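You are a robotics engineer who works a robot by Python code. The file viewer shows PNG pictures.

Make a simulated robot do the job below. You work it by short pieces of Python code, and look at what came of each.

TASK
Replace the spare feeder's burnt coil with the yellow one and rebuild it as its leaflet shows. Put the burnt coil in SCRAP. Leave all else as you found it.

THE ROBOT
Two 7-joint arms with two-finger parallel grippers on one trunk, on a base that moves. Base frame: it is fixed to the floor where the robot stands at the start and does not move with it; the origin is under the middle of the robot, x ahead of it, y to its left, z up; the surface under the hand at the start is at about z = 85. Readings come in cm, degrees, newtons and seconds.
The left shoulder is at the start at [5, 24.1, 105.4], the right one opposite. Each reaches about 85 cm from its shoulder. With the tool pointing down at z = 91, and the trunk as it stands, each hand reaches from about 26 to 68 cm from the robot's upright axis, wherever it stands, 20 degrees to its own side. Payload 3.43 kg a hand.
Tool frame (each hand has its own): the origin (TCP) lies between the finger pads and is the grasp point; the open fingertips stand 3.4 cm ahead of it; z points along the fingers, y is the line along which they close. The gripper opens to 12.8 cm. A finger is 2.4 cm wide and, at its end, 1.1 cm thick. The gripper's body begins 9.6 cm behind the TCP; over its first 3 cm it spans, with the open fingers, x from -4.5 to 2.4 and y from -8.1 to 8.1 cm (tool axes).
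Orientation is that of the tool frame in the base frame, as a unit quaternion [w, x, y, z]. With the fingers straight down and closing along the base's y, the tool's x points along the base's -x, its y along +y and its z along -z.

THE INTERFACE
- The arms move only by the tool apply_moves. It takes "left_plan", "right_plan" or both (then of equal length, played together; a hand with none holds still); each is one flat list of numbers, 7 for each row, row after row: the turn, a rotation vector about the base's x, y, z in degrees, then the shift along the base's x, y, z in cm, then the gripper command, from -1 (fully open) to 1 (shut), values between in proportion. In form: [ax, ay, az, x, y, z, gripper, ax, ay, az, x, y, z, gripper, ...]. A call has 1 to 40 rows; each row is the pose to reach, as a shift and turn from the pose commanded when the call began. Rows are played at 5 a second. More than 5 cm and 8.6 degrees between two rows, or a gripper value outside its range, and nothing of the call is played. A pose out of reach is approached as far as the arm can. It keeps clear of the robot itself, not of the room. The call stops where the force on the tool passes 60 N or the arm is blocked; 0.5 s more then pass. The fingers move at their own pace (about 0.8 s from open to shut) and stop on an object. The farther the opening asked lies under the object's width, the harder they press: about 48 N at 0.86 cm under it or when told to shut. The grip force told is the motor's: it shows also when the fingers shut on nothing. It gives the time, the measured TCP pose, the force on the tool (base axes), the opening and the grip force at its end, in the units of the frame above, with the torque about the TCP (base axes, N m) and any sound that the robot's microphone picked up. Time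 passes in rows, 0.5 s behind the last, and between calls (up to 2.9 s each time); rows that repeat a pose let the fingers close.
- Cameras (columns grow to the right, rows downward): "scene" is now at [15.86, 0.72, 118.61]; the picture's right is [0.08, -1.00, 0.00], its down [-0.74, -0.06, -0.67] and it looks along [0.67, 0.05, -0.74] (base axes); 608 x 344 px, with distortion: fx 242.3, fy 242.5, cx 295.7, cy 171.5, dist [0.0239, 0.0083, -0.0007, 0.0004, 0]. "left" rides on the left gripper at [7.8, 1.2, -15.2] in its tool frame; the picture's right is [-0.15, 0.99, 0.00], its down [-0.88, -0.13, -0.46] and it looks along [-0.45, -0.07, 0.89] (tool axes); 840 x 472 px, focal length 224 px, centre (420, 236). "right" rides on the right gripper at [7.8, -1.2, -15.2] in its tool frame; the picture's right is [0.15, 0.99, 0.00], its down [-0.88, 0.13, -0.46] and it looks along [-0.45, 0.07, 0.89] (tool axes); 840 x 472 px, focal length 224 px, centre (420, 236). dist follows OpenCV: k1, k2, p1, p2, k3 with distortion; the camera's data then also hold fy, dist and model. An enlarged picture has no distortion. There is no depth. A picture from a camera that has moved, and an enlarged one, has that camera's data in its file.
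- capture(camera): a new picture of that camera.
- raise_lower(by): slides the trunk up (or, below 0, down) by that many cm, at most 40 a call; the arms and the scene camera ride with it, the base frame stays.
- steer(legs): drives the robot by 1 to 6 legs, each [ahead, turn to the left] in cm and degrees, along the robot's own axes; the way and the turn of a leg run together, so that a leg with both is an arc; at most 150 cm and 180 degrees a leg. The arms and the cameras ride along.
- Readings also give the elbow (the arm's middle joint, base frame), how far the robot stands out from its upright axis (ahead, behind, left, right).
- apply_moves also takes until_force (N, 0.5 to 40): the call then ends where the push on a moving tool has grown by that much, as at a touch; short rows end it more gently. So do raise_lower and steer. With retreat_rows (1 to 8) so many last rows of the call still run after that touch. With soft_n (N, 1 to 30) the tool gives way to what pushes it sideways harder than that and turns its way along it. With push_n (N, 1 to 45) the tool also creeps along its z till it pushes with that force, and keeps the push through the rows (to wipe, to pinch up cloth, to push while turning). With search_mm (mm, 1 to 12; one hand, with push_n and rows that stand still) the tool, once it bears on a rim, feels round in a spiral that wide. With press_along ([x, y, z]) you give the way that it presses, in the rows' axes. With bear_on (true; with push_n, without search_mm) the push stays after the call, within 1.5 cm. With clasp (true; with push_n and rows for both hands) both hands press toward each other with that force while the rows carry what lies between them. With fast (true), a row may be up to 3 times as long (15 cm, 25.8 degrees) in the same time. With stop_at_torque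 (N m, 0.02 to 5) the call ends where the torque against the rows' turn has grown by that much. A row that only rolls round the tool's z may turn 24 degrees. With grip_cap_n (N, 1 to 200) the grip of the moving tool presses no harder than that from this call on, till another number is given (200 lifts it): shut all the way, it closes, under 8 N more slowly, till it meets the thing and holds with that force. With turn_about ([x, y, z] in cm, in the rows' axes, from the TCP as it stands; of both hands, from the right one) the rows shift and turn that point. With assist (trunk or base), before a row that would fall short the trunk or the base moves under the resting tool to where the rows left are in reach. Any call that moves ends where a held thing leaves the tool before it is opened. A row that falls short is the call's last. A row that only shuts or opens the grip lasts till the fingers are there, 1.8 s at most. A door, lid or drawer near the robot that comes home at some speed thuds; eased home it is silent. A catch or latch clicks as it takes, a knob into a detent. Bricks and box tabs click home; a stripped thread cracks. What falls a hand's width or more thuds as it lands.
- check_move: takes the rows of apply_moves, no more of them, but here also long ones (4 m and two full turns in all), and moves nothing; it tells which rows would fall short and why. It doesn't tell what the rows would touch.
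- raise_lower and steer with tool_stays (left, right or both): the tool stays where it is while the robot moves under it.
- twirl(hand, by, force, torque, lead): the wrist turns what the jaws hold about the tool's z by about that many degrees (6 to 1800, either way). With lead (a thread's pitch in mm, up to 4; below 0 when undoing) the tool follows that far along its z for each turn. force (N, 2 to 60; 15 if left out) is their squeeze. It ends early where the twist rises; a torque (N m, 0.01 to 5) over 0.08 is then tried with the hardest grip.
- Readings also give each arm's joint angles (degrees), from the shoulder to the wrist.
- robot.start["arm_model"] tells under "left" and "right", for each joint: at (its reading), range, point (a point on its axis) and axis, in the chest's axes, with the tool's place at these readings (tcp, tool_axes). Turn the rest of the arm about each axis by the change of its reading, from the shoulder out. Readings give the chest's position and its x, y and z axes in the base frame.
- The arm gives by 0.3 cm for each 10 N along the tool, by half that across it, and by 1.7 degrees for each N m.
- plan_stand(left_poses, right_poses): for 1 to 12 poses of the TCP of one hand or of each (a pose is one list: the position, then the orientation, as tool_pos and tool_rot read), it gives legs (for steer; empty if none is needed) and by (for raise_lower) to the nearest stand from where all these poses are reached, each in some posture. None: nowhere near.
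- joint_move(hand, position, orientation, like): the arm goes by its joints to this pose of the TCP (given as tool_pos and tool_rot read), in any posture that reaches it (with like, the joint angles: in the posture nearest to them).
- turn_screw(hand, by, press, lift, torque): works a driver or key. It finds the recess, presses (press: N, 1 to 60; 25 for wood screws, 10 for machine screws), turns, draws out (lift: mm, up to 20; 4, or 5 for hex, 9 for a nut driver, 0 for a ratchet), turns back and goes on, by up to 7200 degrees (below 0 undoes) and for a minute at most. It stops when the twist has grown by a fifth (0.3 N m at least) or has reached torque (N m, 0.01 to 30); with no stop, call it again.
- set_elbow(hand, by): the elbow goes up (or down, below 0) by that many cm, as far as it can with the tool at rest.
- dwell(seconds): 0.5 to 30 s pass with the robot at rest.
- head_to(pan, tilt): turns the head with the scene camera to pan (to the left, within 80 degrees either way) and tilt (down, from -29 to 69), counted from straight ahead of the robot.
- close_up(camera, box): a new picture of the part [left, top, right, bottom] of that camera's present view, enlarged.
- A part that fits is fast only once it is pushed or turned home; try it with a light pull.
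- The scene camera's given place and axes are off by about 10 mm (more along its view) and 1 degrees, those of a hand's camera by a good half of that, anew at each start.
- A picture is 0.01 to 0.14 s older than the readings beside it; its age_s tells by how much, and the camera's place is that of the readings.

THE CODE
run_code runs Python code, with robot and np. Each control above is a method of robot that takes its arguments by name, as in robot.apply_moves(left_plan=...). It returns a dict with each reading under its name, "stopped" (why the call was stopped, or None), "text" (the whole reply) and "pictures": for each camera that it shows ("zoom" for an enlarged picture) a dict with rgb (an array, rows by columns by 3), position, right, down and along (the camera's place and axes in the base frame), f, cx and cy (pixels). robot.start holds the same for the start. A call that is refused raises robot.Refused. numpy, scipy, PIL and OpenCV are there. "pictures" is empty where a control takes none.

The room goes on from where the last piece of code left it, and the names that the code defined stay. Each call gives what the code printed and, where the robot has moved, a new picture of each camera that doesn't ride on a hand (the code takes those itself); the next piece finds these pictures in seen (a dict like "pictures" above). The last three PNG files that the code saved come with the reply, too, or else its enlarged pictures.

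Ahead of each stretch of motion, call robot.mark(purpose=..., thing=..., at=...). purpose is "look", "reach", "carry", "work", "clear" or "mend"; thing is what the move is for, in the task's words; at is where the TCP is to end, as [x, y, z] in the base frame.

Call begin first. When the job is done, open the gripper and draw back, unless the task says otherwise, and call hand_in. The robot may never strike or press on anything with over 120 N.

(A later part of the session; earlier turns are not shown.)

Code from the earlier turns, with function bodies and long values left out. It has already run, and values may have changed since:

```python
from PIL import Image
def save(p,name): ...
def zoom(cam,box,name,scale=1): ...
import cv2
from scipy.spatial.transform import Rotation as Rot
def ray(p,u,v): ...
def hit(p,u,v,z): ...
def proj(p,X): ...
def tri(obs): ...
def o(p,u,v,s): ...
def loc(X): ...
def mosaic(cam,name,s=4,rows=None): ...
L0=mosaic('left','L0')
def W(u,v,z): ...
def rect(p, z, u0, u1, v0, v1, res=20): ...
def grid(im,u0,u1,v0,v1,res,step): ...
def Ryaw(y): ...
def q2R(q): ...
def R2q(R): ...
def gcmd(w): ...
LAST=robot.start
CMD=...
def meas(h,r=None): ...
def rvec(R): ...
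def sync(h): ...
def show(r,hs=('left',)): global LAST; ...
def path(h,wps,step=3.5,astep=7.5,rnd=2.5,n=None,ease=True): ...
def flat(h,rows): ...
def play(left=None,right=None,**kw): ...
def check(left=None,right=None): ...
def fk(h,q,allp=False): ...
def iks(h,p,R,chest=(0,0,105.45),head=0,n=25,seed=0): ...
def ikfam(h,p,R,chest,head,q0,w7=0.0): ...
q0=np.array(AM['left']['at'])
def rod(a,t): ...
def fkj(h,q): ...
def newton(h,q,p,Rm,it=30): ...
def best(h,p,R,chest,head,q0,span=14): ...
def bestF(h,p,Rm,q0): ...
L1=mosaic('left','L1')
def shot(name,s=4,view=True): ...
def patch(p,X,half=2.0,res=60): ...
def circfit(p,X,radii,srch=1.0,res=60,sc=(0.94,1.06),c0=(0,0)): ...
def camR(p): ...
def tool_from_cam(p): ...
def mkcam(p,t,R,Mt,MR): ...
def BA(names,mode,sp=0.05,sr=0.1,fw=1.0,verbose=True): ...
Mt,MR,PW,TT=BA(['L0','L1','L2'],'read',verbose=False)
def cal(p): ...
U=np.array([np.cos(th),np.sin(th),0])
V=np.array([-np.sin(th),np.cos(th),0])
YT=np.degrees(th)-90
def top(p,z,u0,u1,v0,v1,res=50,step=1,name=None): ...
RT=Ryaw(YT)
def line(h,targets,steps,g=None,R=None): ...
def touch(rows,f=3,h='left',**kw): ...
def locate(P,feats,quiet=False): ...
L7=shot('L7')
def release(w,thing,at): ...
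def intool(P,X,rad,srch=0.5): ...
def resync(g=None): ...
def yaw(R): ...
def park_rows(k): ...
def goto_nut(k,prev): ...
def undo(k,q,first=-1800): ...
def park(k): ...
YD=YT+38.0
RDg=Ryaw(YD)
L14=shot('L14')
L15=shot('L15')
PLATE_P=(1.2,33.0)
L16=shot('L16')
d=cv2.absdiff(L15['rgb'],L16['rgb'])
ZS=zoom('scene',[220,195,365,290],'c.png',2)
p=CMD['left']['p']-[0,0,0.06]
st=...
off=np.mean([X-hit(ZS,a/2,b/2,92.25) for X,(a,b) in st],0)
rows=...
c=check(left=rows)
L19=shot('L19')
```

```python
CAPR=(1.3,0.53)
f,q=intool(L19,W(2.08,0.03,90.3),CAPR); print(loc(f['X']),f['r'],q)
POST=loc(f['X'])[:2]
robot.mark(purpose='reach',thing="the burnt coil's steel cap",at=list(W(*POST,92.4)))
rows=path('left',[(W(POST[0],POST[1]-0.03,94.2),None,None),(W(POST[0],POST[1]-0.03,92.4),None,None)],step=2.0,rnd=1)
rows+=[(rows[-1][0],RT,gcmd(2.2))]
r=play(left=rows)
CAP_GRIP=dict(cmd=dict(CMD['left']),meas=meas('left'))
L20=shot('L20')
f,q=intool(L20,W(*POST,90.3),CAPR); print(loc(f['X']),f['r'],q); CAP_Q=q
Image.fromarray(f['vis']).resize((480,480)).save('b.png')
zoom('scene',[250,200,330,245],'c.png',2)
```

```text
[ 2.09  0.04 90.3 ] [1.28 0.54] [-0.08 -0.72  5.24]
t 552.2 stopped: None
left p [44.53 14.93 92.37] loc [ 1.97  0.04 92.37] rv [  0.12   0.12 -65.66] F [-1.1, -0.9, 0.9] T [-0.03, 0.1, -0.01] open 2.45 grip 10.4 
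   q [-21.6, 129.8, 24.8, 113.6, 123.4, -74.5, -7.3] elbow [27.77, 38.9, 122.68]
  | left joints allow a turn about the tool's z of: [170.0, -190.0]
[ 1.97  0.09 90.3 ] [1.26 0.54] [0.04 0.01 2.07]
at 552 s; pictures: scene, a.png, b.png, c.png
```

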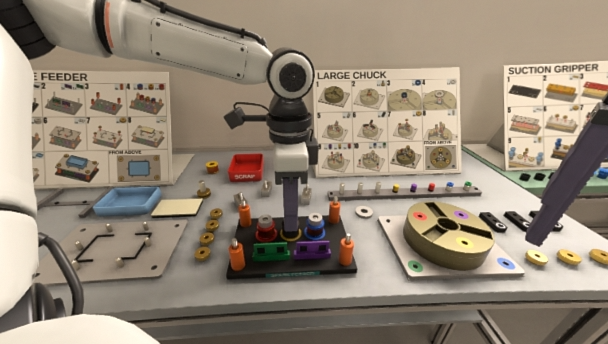

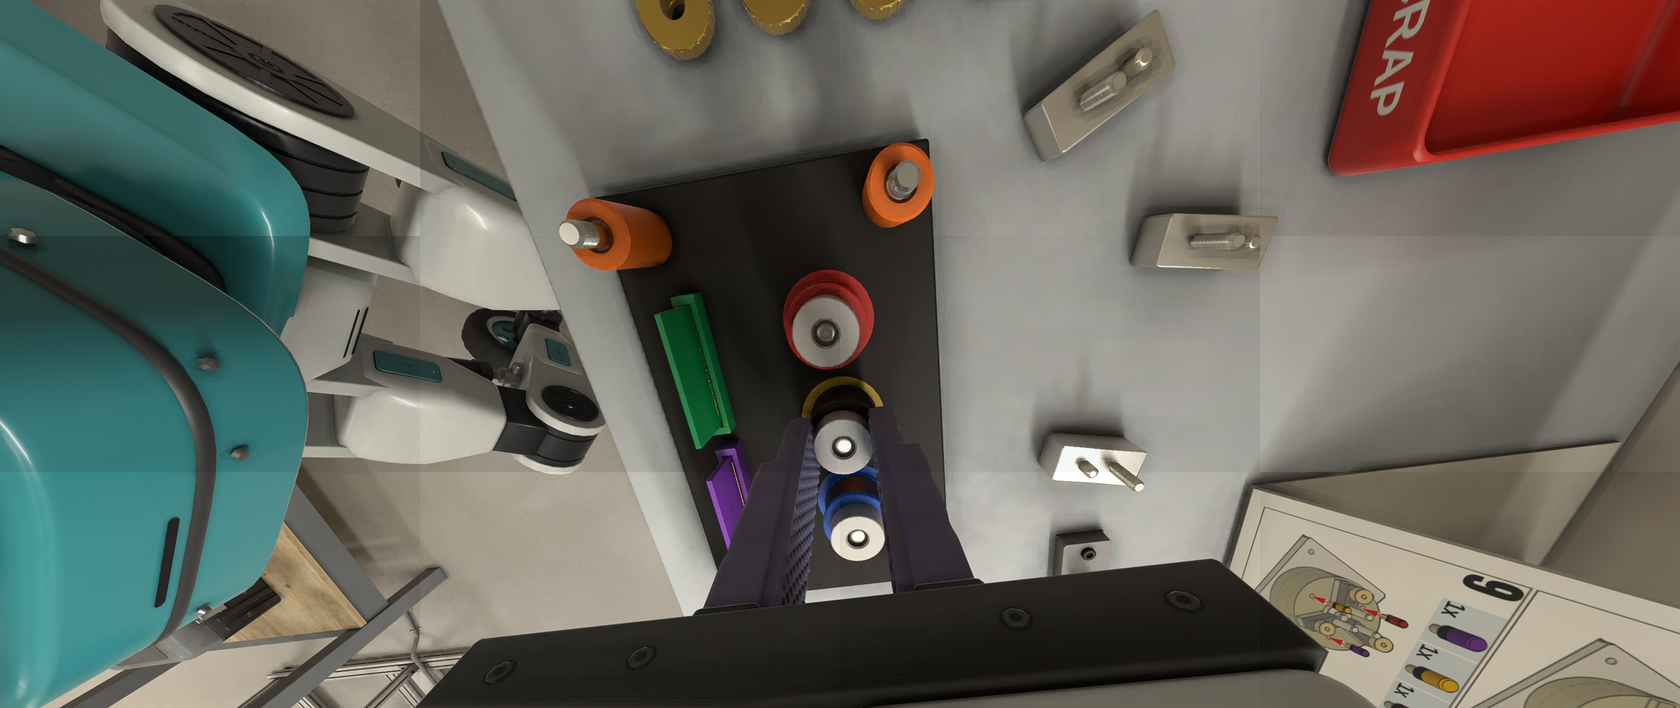

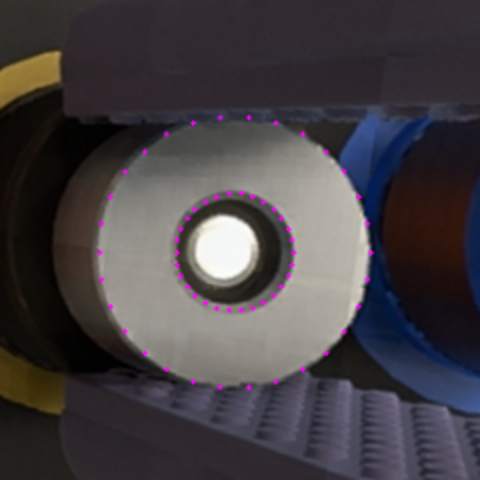

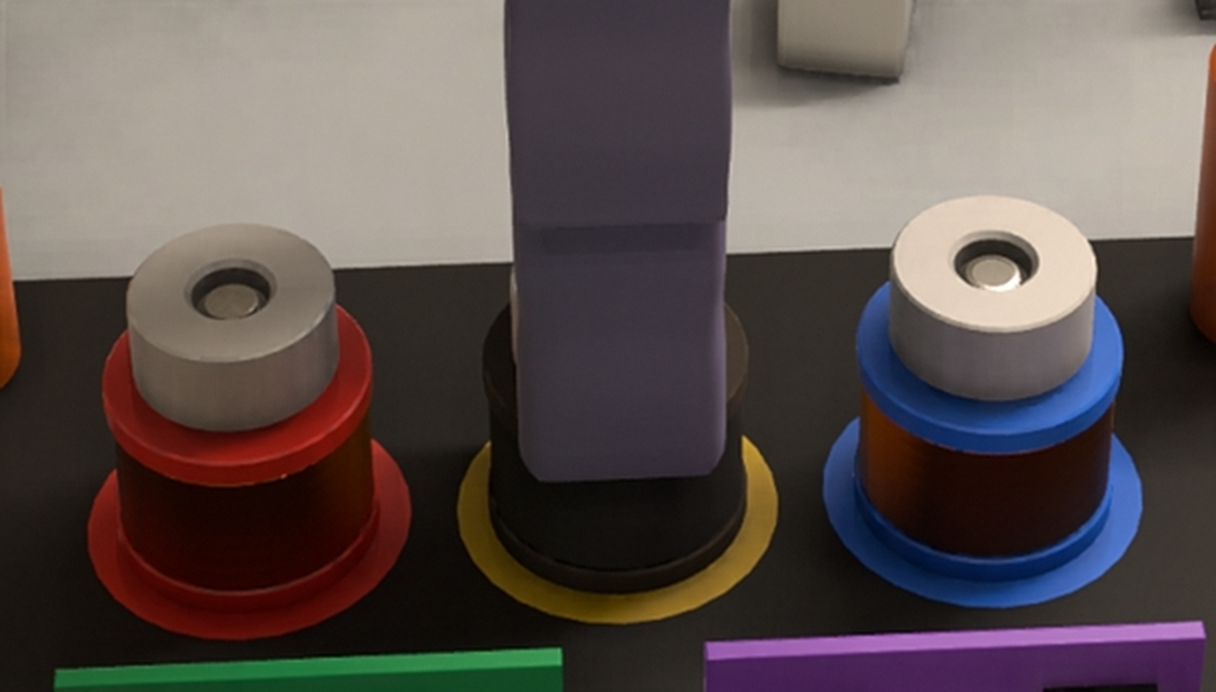

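```python
CAP_P=(11.8,0.0)
robot.mark(purpose='carry',thing="the burnt coil's steel cap",at=list(W(*CAP_P,88.8)))
p=CMD['left']['p']
r=touch(line('left',[p+[0,0,2.2]],[0.37]),8)
assert not r['stopped']
rows=path('left',[(p+[0,0,3.2],None,None),(W(CAP_P[0],0,95.2),None,None),(W(*CAP_P,89.4),None,None)],rnd=1.5,step=3)
r=play(left=rows)
r=touch(line('left',[W(*CAP_P,88.0)],[0.12]),2.5)
CAP_PARK=dict(cmd=dict(CMD['left']),meas=meas('left'))
L21=shot('L21')
zoom('scene',[250,195,330,245],'c.png',2)
```

```text
t 553.2 stopped: stopped in row 3 (left hand): the force on the tool changed by as much as was asked; the commanded pose now lies on the row's line, as far along as the tool got
left p [44.53 14.93 92.37] loc [ 1.97  0.04 92.37] rv [  0.24   0.   -65.6 ] F [-0.9, -1.1, -0.7] T [-0.03, 0.08, -0.01] open 2.46 grip 10.7 
   q [-21.6, 129.8, 24.9, 113.6, 123.4, -74.5, -7.3] elbow [28.1, 38.98, 122.81]
  | left joints allow a turn about the tool's z of: [170.0, -190.0]
  | stopped in row 3 (left hand): the force on the tool changed by as much as was asked; the commanded pose now lies on the row's line, as far along as the tool got
Traceback (most recent call last):
  File "code45", line 5, in <module>
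    assert not r['stopped']
           ^^^^^^^^^^^^^^^^
AssertionError
at 553 s; pictures: scene
```

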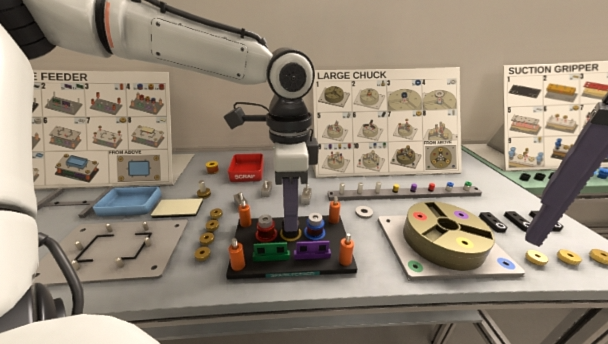

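```python
zoom('left',[375,140,460,240],'a.png',1.5)
zoom('scene',[256,210,330,240],'b.png',2)
zoom('scene',[0,85,100,150],'c.png',2)
```

```text
at 553 s; pictures: a.png, b.png, c.png
```

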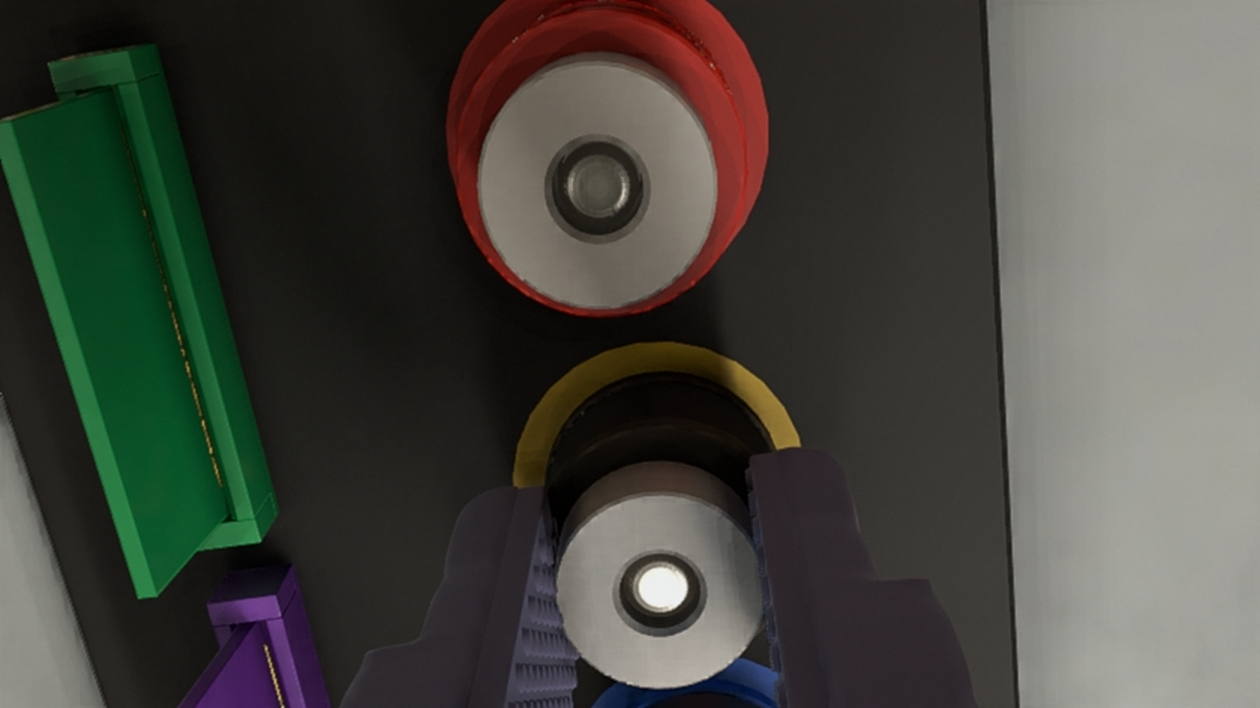

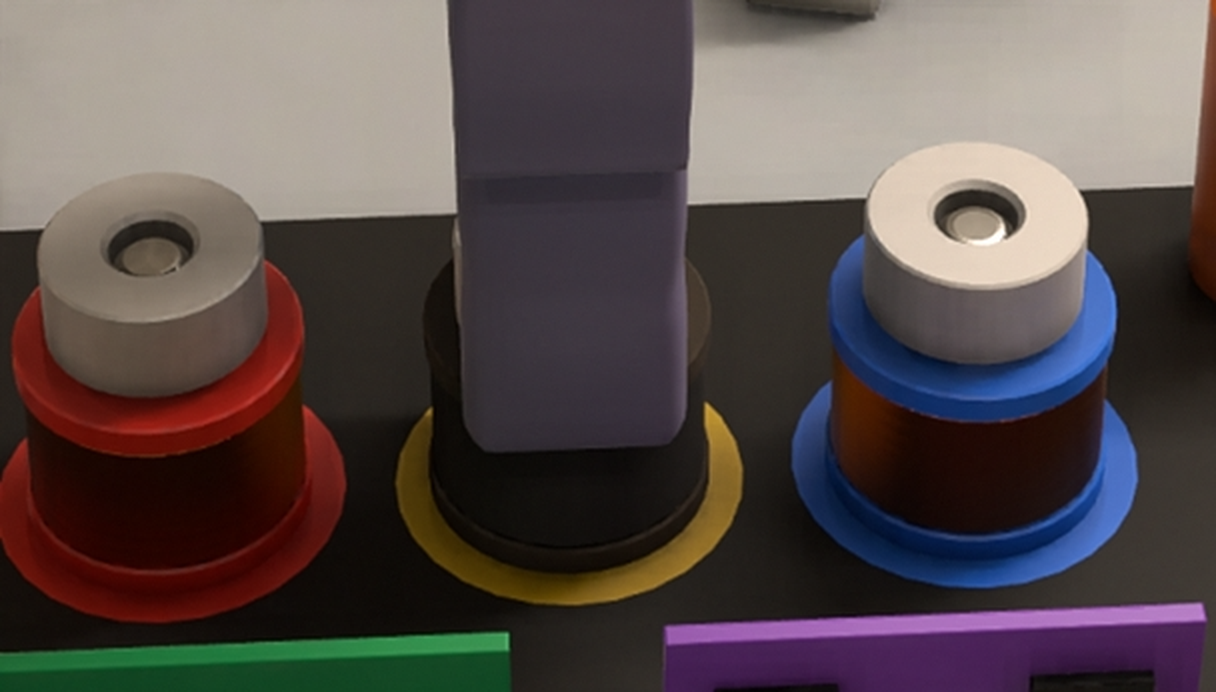

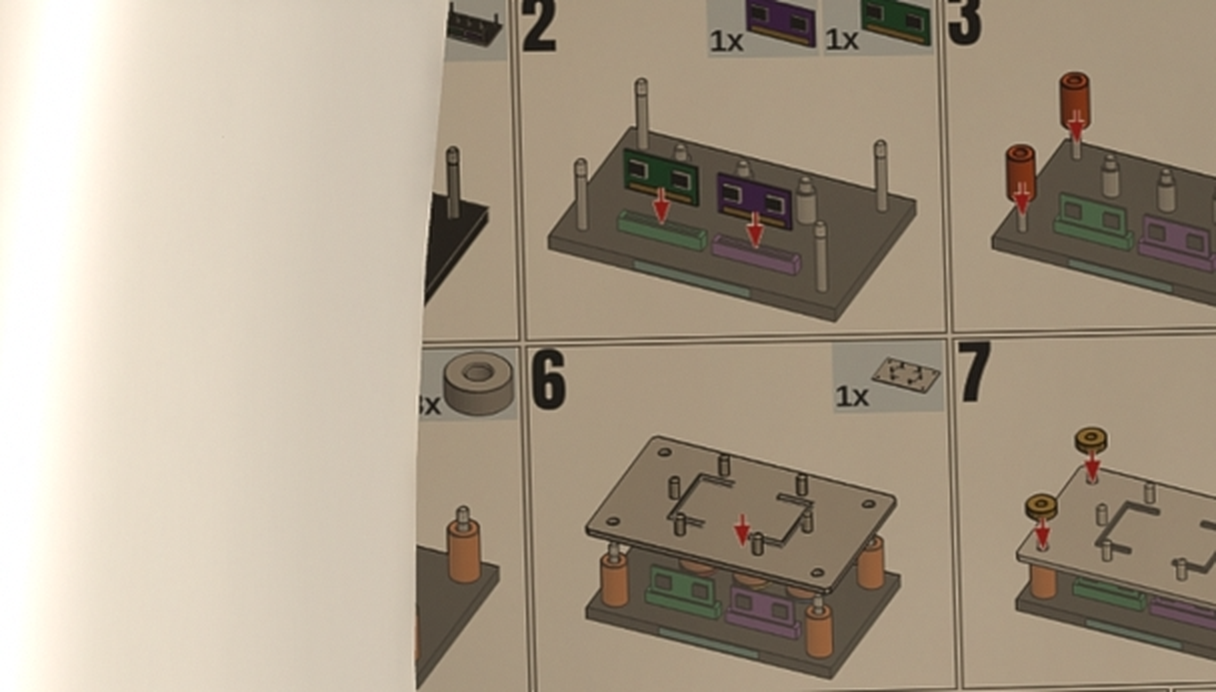

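```python
robot.mark(purpose='work',thing="the burnt coil's steel cap",at=list(W(*POST,93.6)))
p=CMD['left']['p']
r=play(left=[(p,RT,gcmd(1.4))])
r=touch(line('left',[p+[0,0,1.2]],[0.12]),22)
zoom('left',[375,140,460,240],'a.png',1.5)
zoom('scene',[220,195,365,290],'b.png',2)
```

```text
t 553.8 stopped: None
left p [44.54 14.93 92.37] loc [ 1.98  0.04 92.37] rv [  0.     0.24 -65.76] F [-2.5, -1.7, 0.3] T [0.05, 0.02, -0.01] open 2.38 grip 45.2 
   q [-21.7, 129.8, 24.9, 113.4, 123.5, -74.6, -7.5] elbow [28.1, 38.98, 122.81]
  | left joints allow a turn about the tool's z of: [170.0, -190.0]
t 556.3 stopped: None
left p [44.78 14.87 93.57] loc [ 2.17 -0.11 93.57] rv [  0.12   0.12 -65.66] F [-0.4, 0.0, -0.1] T [0.04, -0.01, -0.04] open 2.38 grip 44.7 
   q [-20.8, 130.1, 25.6, 112.4, 124.5, -76.2, -8.0] elbow [27.67, 38.51, 123.34]
  | left joints allow a turn about the tool's z of: [170.0, -190.0]
  | heard: pop
at 556 s; pictures: scene, a.png, b.png
```

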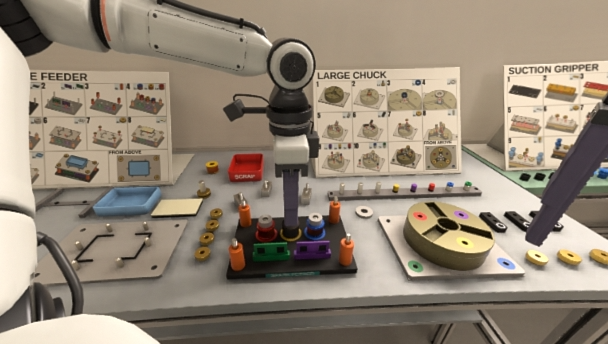

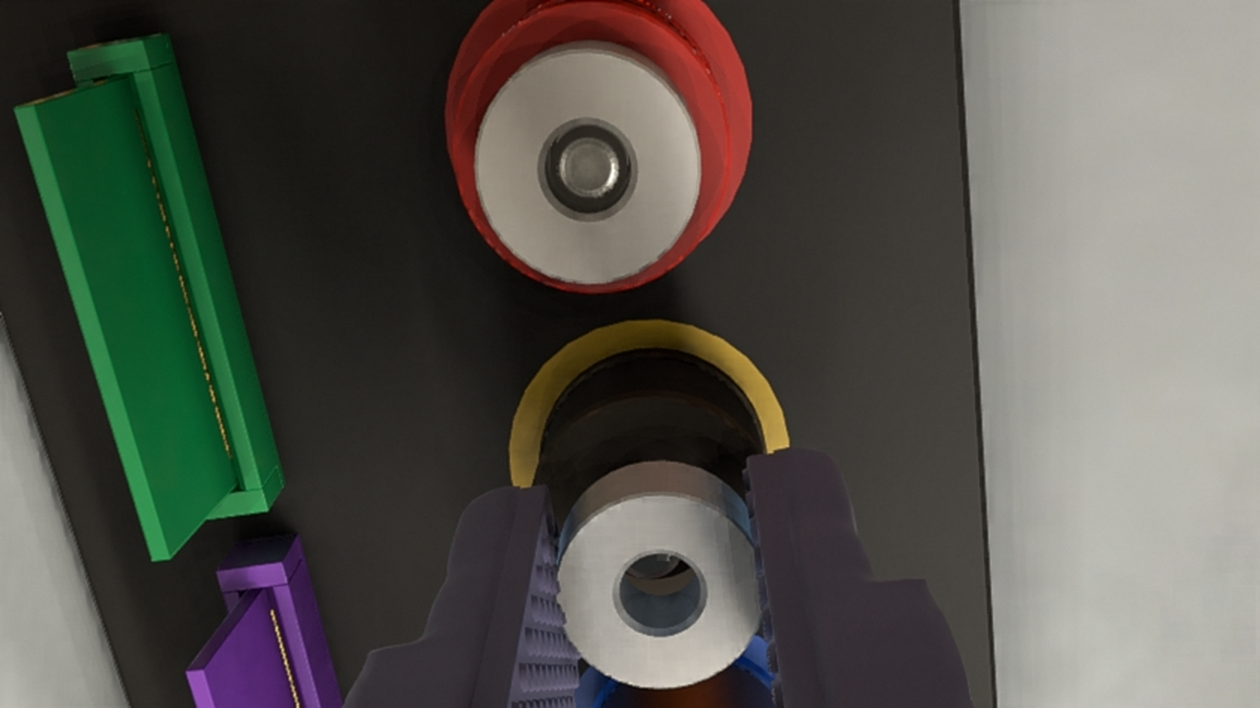

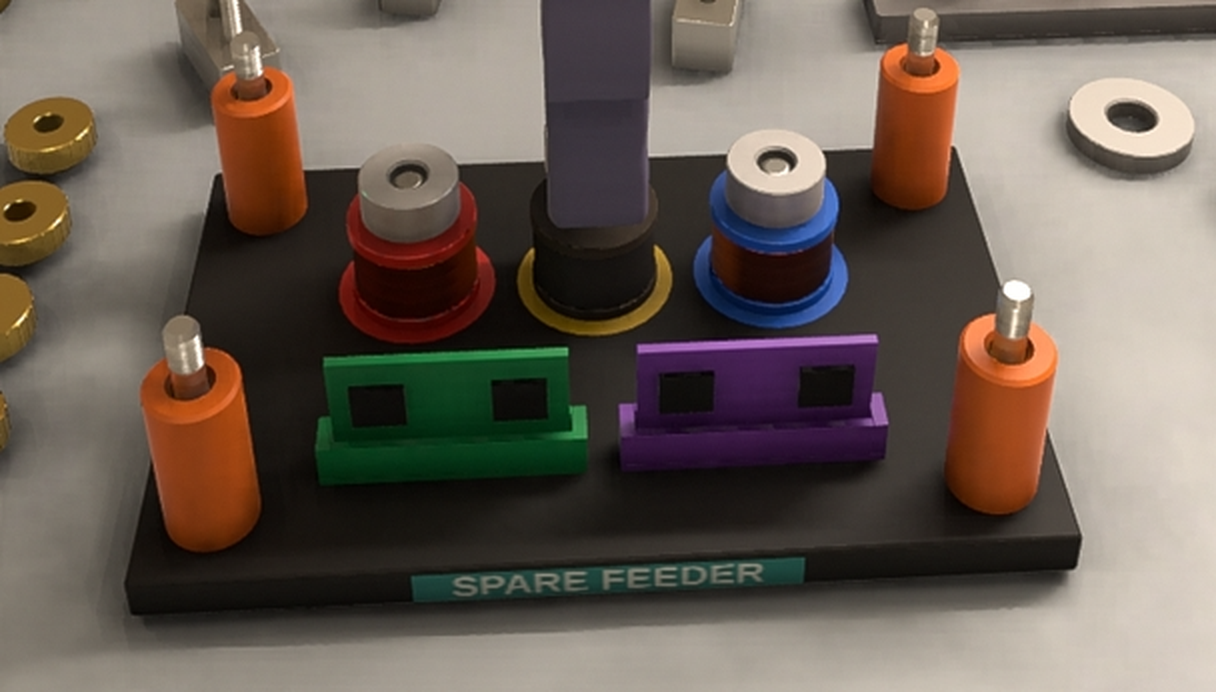

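```python
robot.mark(purpose='carry',thing="the burnt coil's steel cap",at=list(W(*CAP_P,88.8)))
rows=path('left',[(W(*POST,95.8),None,None),(W(CAP_P[0],0,95.2),None,None),(W(*CAP_P,89.3),None,None)],rnd=1.2,step=3)
r=play(left=rows)
r=touch(line('left',[W(*CAP_P,88.0)],[0.12]),2.5)
CAP_PARK=dict(cmd=dict(CMD['left']),meas=meas('left'))
L21=shot('L21')
zoom('scene',[250,195,330,245],'c.png',2)
```

```text
t 558.3 stopped: None
left p [53.62 18.93 89.28] loc [11.9  -0.02 89.28] rv [  0.12   0.24 -65.76] F [0.2, 0.3, -0.1] T [-0.05, 0.03, -0.01] open 2.38 grip 45.5 
   q [-34.3, 128.9, 25.0, 94.8, 121.1, -73.8, -22.3] elbow [31.36, 37.7, 120.25]
  | left joints allow a turn about the tool's z of: [150.0, -200.0]
t 560.7 stopped: stopped in row 9 (left hand): the force on the tool changed by as much as was asked; the commanded pose now lies on the row's line, as far along as the tool got
left p [53.59 18.82 88.46] loc [11.83 -0.11 88.46] rv [  0.     0.12 -65.5 ] F [0.1, -1.1, -0.2] T [0.0, 0.02, 0.0] open 2.38 grip 44.9 
   q [-35.3, 128.9, 24.9, 95.0, 120.7, -72.7, -22.1] elbow [31.75, 37.4, 119.73]
  | left joints allow a turn about the tool's z of: [150.0, -200.0]
  | stopped in row 9 (left hand): the force on the tool changed by as much as was asked; the commanded pose now lies on the row's line, as far along as the tool got
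at 561 s; pictures: scene, a.png, c.png
```

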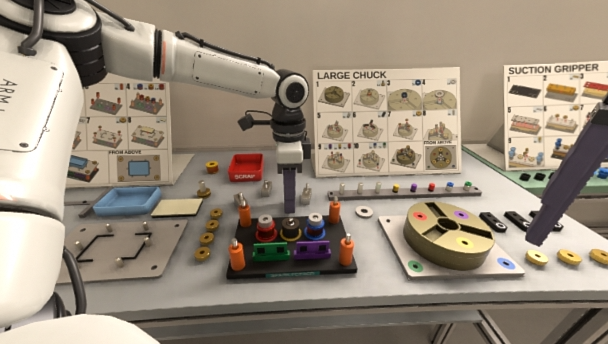

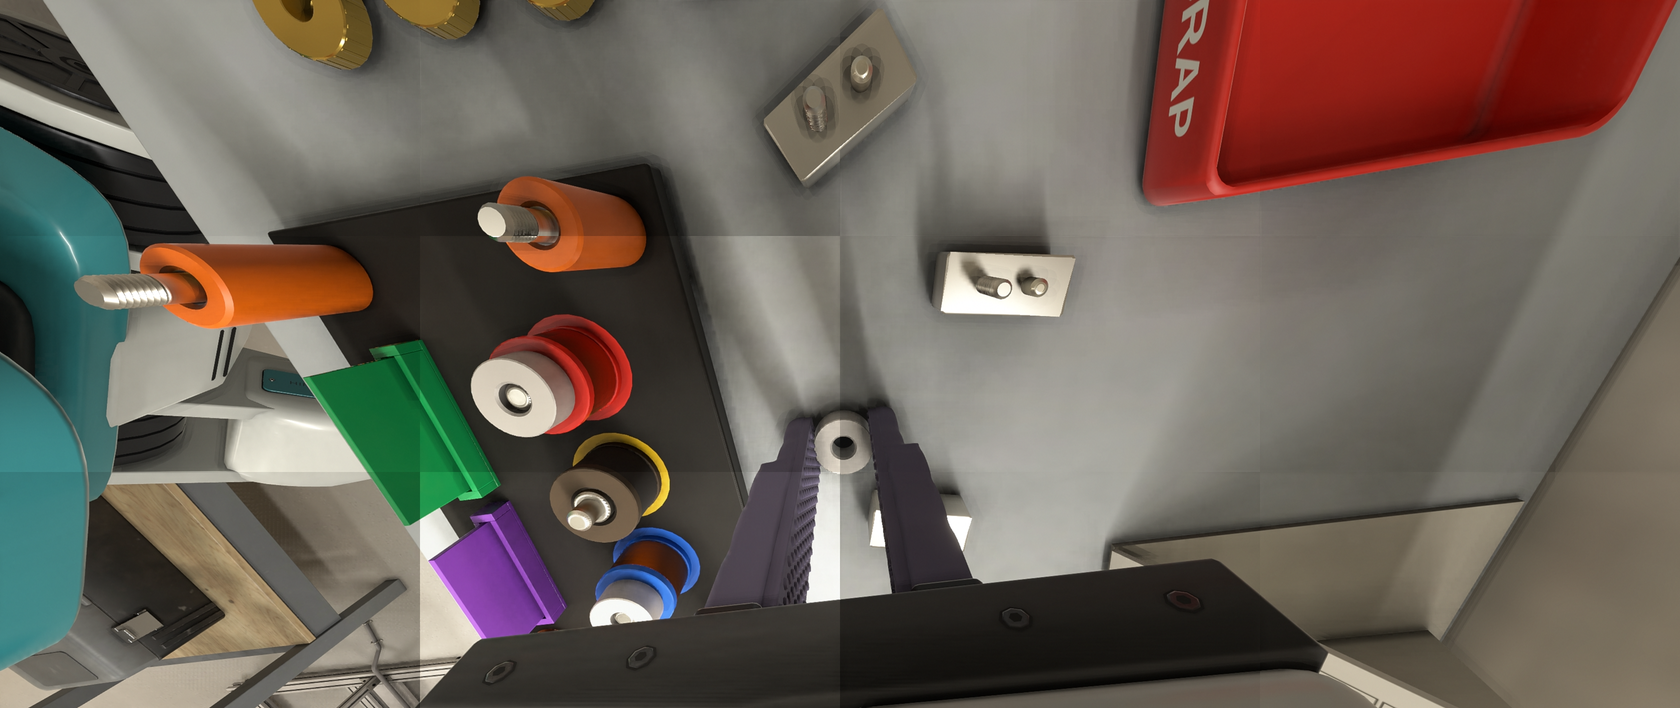

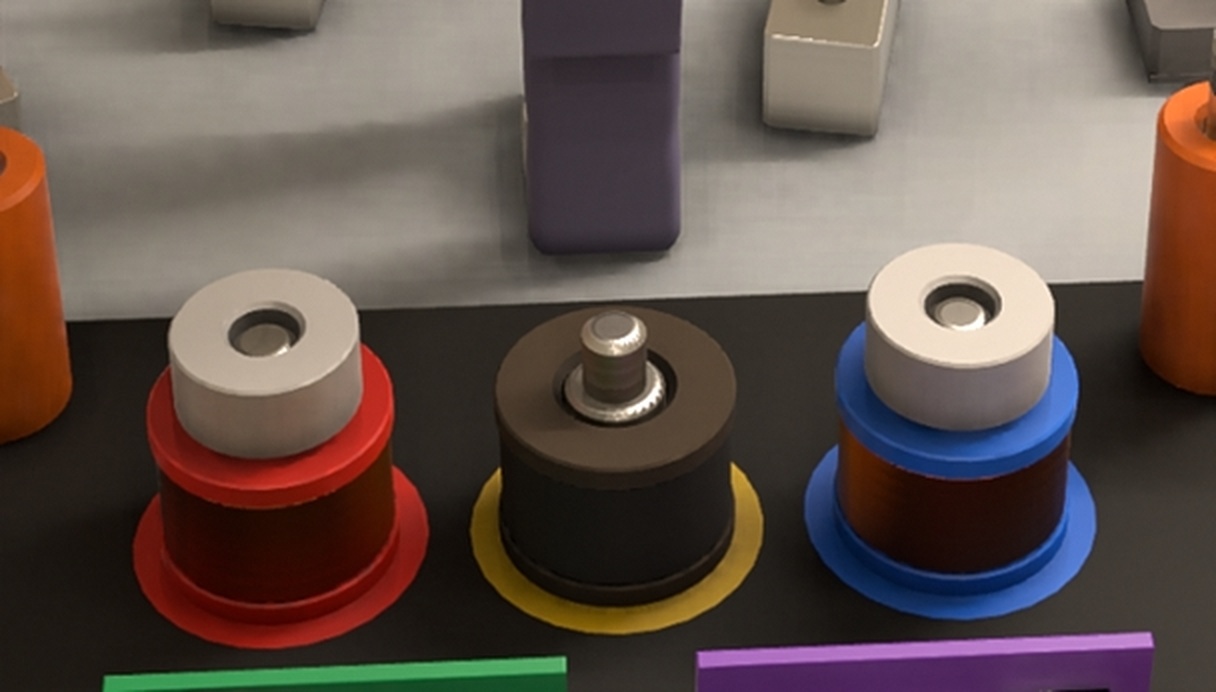

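```python
release(3.9,"the burnt coil's steel cap",W(*CAP_P,93))
L22=shot('L22',view=False)
robot.mark(purpose='reach',thing="the burnt coil",at=list(W(*POST,90.3)))
rows=path('left',[(W(*CAP_P,95),None,None),(W(POST[0],POST[1],95.3),None,gcmd(5.0)),(W(POST[0],POST[1],90.3),None,None)],rnd=1.5,step=3)
rows+=[(rows[-1][0],RT,gcmd(2.6))]
r=play(left=rows,grip_cap_n=20)
COIL_GRIP=dict(cmd=dict(CMD['left']),meas=meas('left'))
L23=shot('L23')
COILR=(1.68,0.76)
f,q=intool(L23,W(*POST,88.8),COILR); print(loc(f['X']),f['r'],q)
Image.fromarray(f['vis']).resize((480,480)).save('b.png')
Image.fromarray(np.hstack([top(cal(P),88.0,22,38,4,26,35) for P in (L16,L1)])).save('c.png')
ob=[]
for P in (L0,L1,L7,L14,L15,L16):
    c=cal(P); f=circfit(c,PW['coil']+[0,0,0.1],(1.68,0.76),srch=0.6); ob.append((c,*f['uv'])); print(loc(f['X']),f['r'])
X,e=tri(ob); print(loc(X),e); YCOIL=X
```

```text
t 561.4 stopped: None
left p [53.55 18.8  88.47] loc [11.78 -0.11 88.47] rv [  0.     0.12 -65.5 ] F [-0.6, -0.7, 0.0] T [-0.01, -0.02, -0.02] open 3.84 grip 0.0 
   q [-35.2, 128.9, 24.9, 95.2, 120.7, -72.7, -22.0] elbow [31.47, 37.45, 120.05]
  | left joints allow a turn about the tool's z of: [150.0, -200.0]
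t 565.1 stopped: None
left p [44.59 14.91 90.25] loc [ 2.01  0.   90.25] rv [  0.    0.  -65.5] F [-0.3, -0.1, -0.1] T [0.02, 0.02, -0.02] open 3.21 grip 19.4 
   q [-24.3, 128.3, 24.9, 115.1, 120.2, -72.3, -5.6] elbow [28.66, 39.22, 121.9]
  | left joints allow a turn about the tool's z of: [170.0, -190.0]
[ 2.  -0.1 88.8] [1.69 0.7 ] [-0.1  -0.01  1.45]
[30.2  22.14 87.32] [1.65 0.73]
[30.09 22.04 87.32] [1.66 0.74]
[30.17 22.03 87.32] [1.73 0.74]
[30.36 22.18 87.32] [1.65 0.74]
[30.48 21.97 87.32] [1.65 0.73]
[30.35 21.99 87.32] [1.67 0.74]
[30.21 22.03 87.36] [0.11, 0.13, 0.06, 0.11, 0.19, 0.1]
at 565 s; pictures: scene, a.png, b.png, c.png
```

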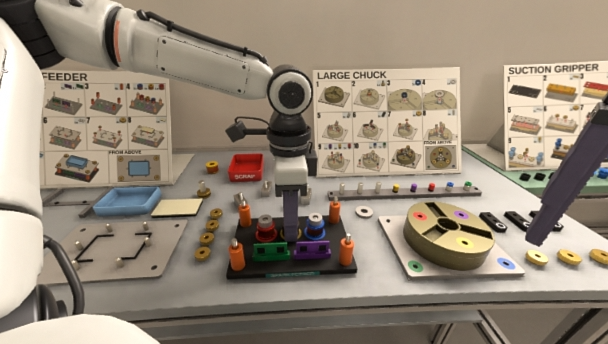

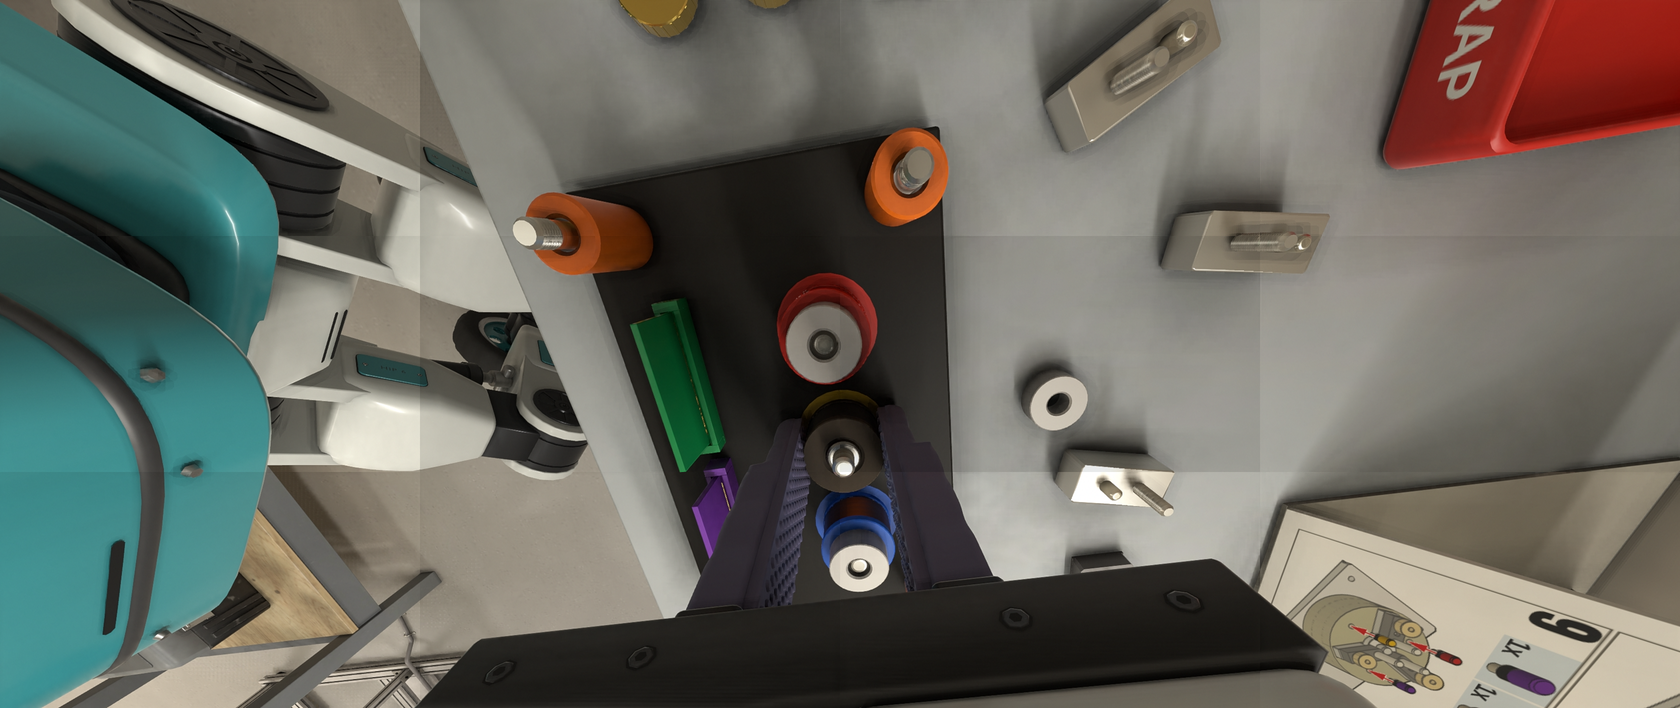

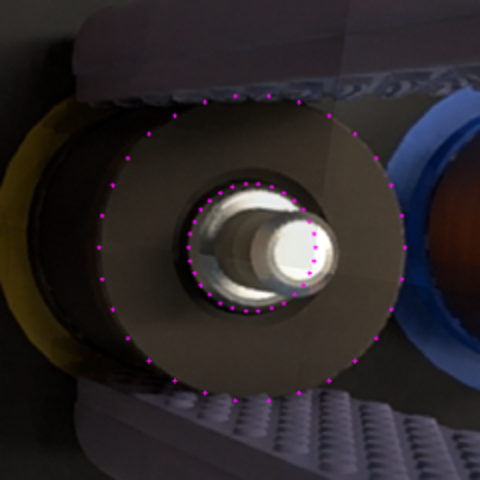

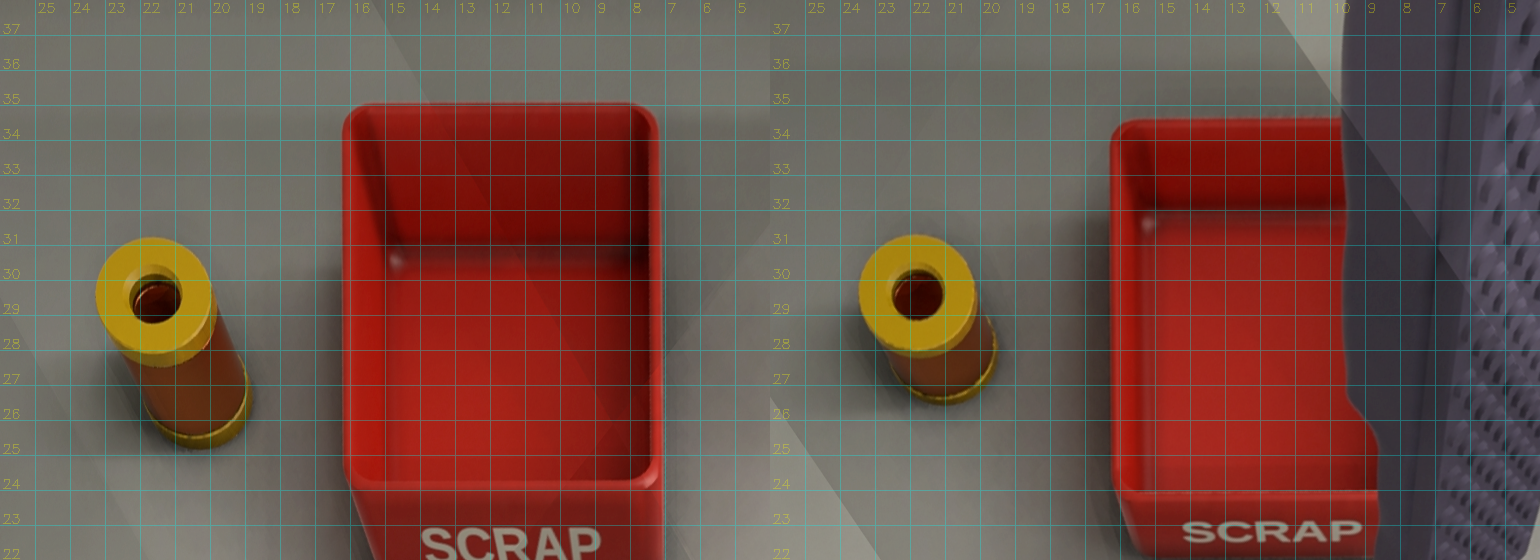

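```python
Sn=robot.capture(camera='scene')['pictures']['scene']
zA=zoom('scene',[130,55,330,195],'a.png',2)
c7=cal(L7); X=hit(c7,1098*2,276*2,85.2); print('leaflet foot corner',loc(X))
o_,d_=ray(c7,1679*2,261*2); print('edge ray',loc(o_),d_@U,d_@V,d_[2])
for vv in (31.5,32.0):
    t=(vv-loc(o_)[1])/(d_@V); print(loc(o_+t*d_))
c1=cal(L1); print('foot L1',loc(hit(c1,1251*2,135*2,85.2)),'back foot',loc(hit(c1,1393*2,301*2,85.1)),'wall',loc(hit(c1,1300*2,410*2,85.0)),loc(hit(cal(L19),1545*2,400*2,85.0)))
o_,d_=ray(c1,1679*2,199*2)
for vv in (31.5,32.0):
    t=(vv-loc(o_)[1])/(d_@V); print('L1 edge',loc(o_+t*d_))
for vv in (31.7,):
    o_,d_=ray(Sn,169,71); o_=o_+off; t=(vv-loc(o_)[1])/(d_@V); print('top corner',loc(o_+t*d_))
print('chuck leaflet',loc(hit(cal(L19),1200*2,465*2,85.2)))
for dy in (0,45,60,90,180):
    for nm,pp in(('scrap',W(29,11.7,89.2)),('coil',W(30.2,22,89))):
        m,q,e=best('left',pp,Ryaw(YT+dy),LAST['chest position'],-23.2,q0,12)
        E=Rot.from_euler('z',-23.2,degrees=True).apply(e)+LAST['chest position']; print(dy,nm,int(m),q.round(),loc(E))
```

```text
leaflet foot corner [23.09 30.97 85.2 ]
edge ray [ 13.59  33.29 103.95] 0.8467383926472929 -0.13604561278608698 -0.5143206059052436
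[24.72 31.5  97.19]
[21.61 32.   99.08]
foot L1 [23.   30.97 85.2 ] back foot [41.82 30.88 85.1 ] wall [44.32 21.67 85.  ] [44.16 -6.28 85.  ]
L1 edge [ 32.8   31.5  100.12]
L1 edge [33.45 32.   99.6 ]
top corner [ 38.5   31.7  111.17]
chuck leaflet [24.6  -7.71 85.2 ]
0 scrap 16 [-49. 129.  18.  50. 134. -80. -64.] [  1.61  23.56 116.41]
0 coil 23 [-42. 122.   7.  46. 135. -81. -76.] [  0.89  27.87 115.84]
45 scrap 16 [-49. 128.  19.  50. 132. -81. -18.] [  1.66  23.72 116.23]
45 coil 23 [-42. 121.   9.  46. 133. -82. -30.] [  0.91  28.13 115.57]
60 scrap 16 [-49. 129.  18.  50. 134. -80.  -4.] [  1.6   23.54 116.43]
60 coil 23 [-42. 122.   8.  46. 134. -81. -16.] [  0.9   27.99 115.71]
90 scrap 16 [-49. 130.  14.  50. 137. -79.  25.] [  1.49  23.13 116.84]
90 coil 23 [-42. 123.   5.  46. 136. -81.  14.] [  0.87  27.69 116.01]
180 scrap 16 [-49. 129.  18.  50. 134. -80. 116.] [  1.6   23.54 116.42]
180 coil 23 [-42. 123.   5.  46. 136. -81. 104.] [  0.88  27.71 115.98]
at 565 s; pictures: a.png
```

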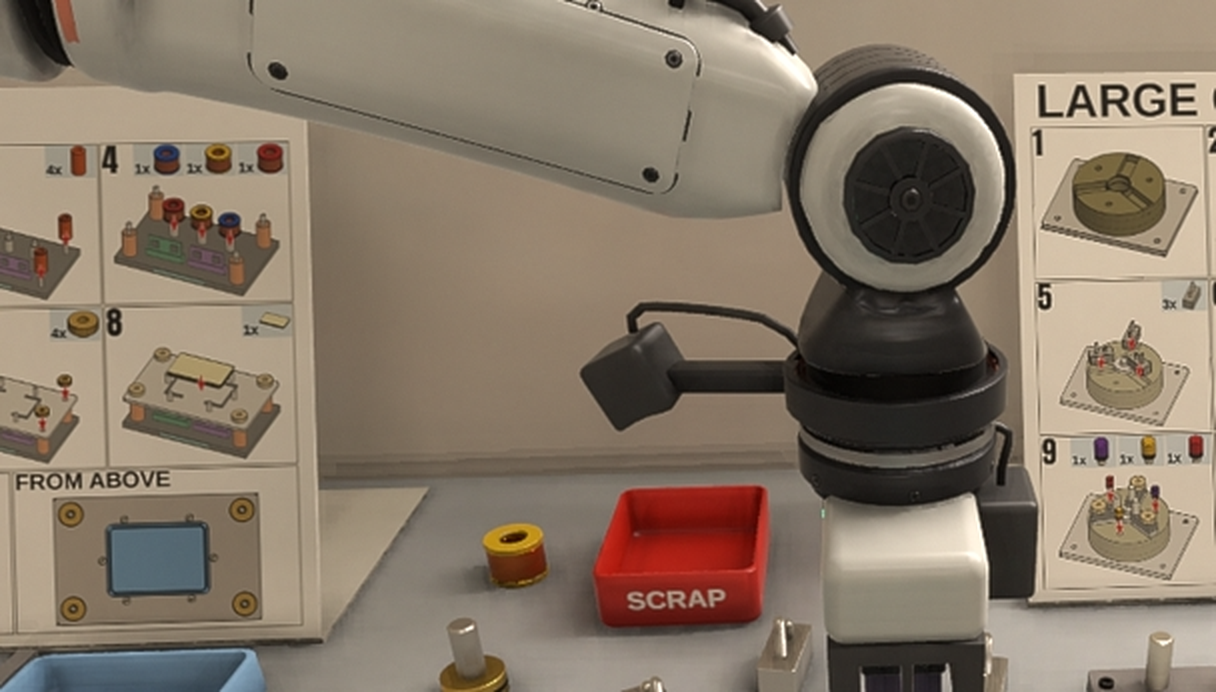

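```python
SC=(28.8,11.8); R30=Ryaw(YT+30)
robot.mark(purpose='carry',thing="the burnt coil",at=list(W(*SC,89.3)))
p=CMD['left']['p']
r=touch(line('left',[p+[0,0,4.2]],[0.47]),15)
if not r['stopped']:
    rows=path('left',[(p+[0,0,6.3],None,None),(W(*SC,96),R30,None),(W(*SC,90.0),None,None)],rnd=2.0,step=3.3)
    c=check(left=rows); assert 'every row' in c['text']
    r=play(left=rows)
    r=touch(line('left',[W(*SC,88.5)],[0.14]),2.5)
L24=shot('L24')
ZS3=zoom('scene',[250,195,330,245],'c.png',2)
zoom('scene',[150,90,300,200],'b.png',2)
```

```text
t 567.3 stopped: None
left p [44.67 14.85 94.4 ] loc [ 2.06 -0.09 94.4 ] rv [  0.    0.  -65.5] F [-0.7, 0.9, -0.9] T [0.0, -0.02, 0.01] open 3.21 grip 18.9 
   q [-20.8, 129.2, 27.3, 111.8, 124.4, -78.3, -7.8] elbow [27.64, 39.18, 123.16]
  | left joints allow a turn about the tool's z of: [170.0, -190.0]
13 rows: every row is in reach
t 570.3 stopped: None
left p [64.35 36.52 89.88] loc [28.88 11.64 89.88] rv [  0.12   0.12 -35.75] F [-0.5, -1.1, -1.5] T [0.05, 0.01, 0.01] open 3.21 grip 19.1 
   q [-49.9, 126.6, 25.5, 49.9, 126.6, -83.6, -31.4] elbow [34.29, 37.21, 115.45]
  | left joints allow a turn about the tool's z of: [140.0, -210.0]
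t 572.3 stopped: stopped in row 8 (left hand): the force on the tool changed by as much as was asked; the commanded pose now lies on the row's line, as far along as the tool got
left p [64.4  36.63 89.2 ] loc [28.97 11.72 89.2 ] rv [  0.12   0.12 -35.75] F [-0.5, 0.6, -0.2] T [-0.01, 0.0, 0.02] open 3.21 grip 18.8 
   q [-49.6, 127.1, 23.0, 50.6, 128.5, -82.1, -31.7] elbow [34.47, 37.15, 115.9]
  | left joints allow a turn about the tool's z of: [140.0, -210.0]
  | stopped in row 8 (left hand): the force on the tool changed by as much as was asked; the commanded pose now lies on the row's line, as far along as the tool got
at 572 s; pictures: scene, a.png, c.png, b.png
```

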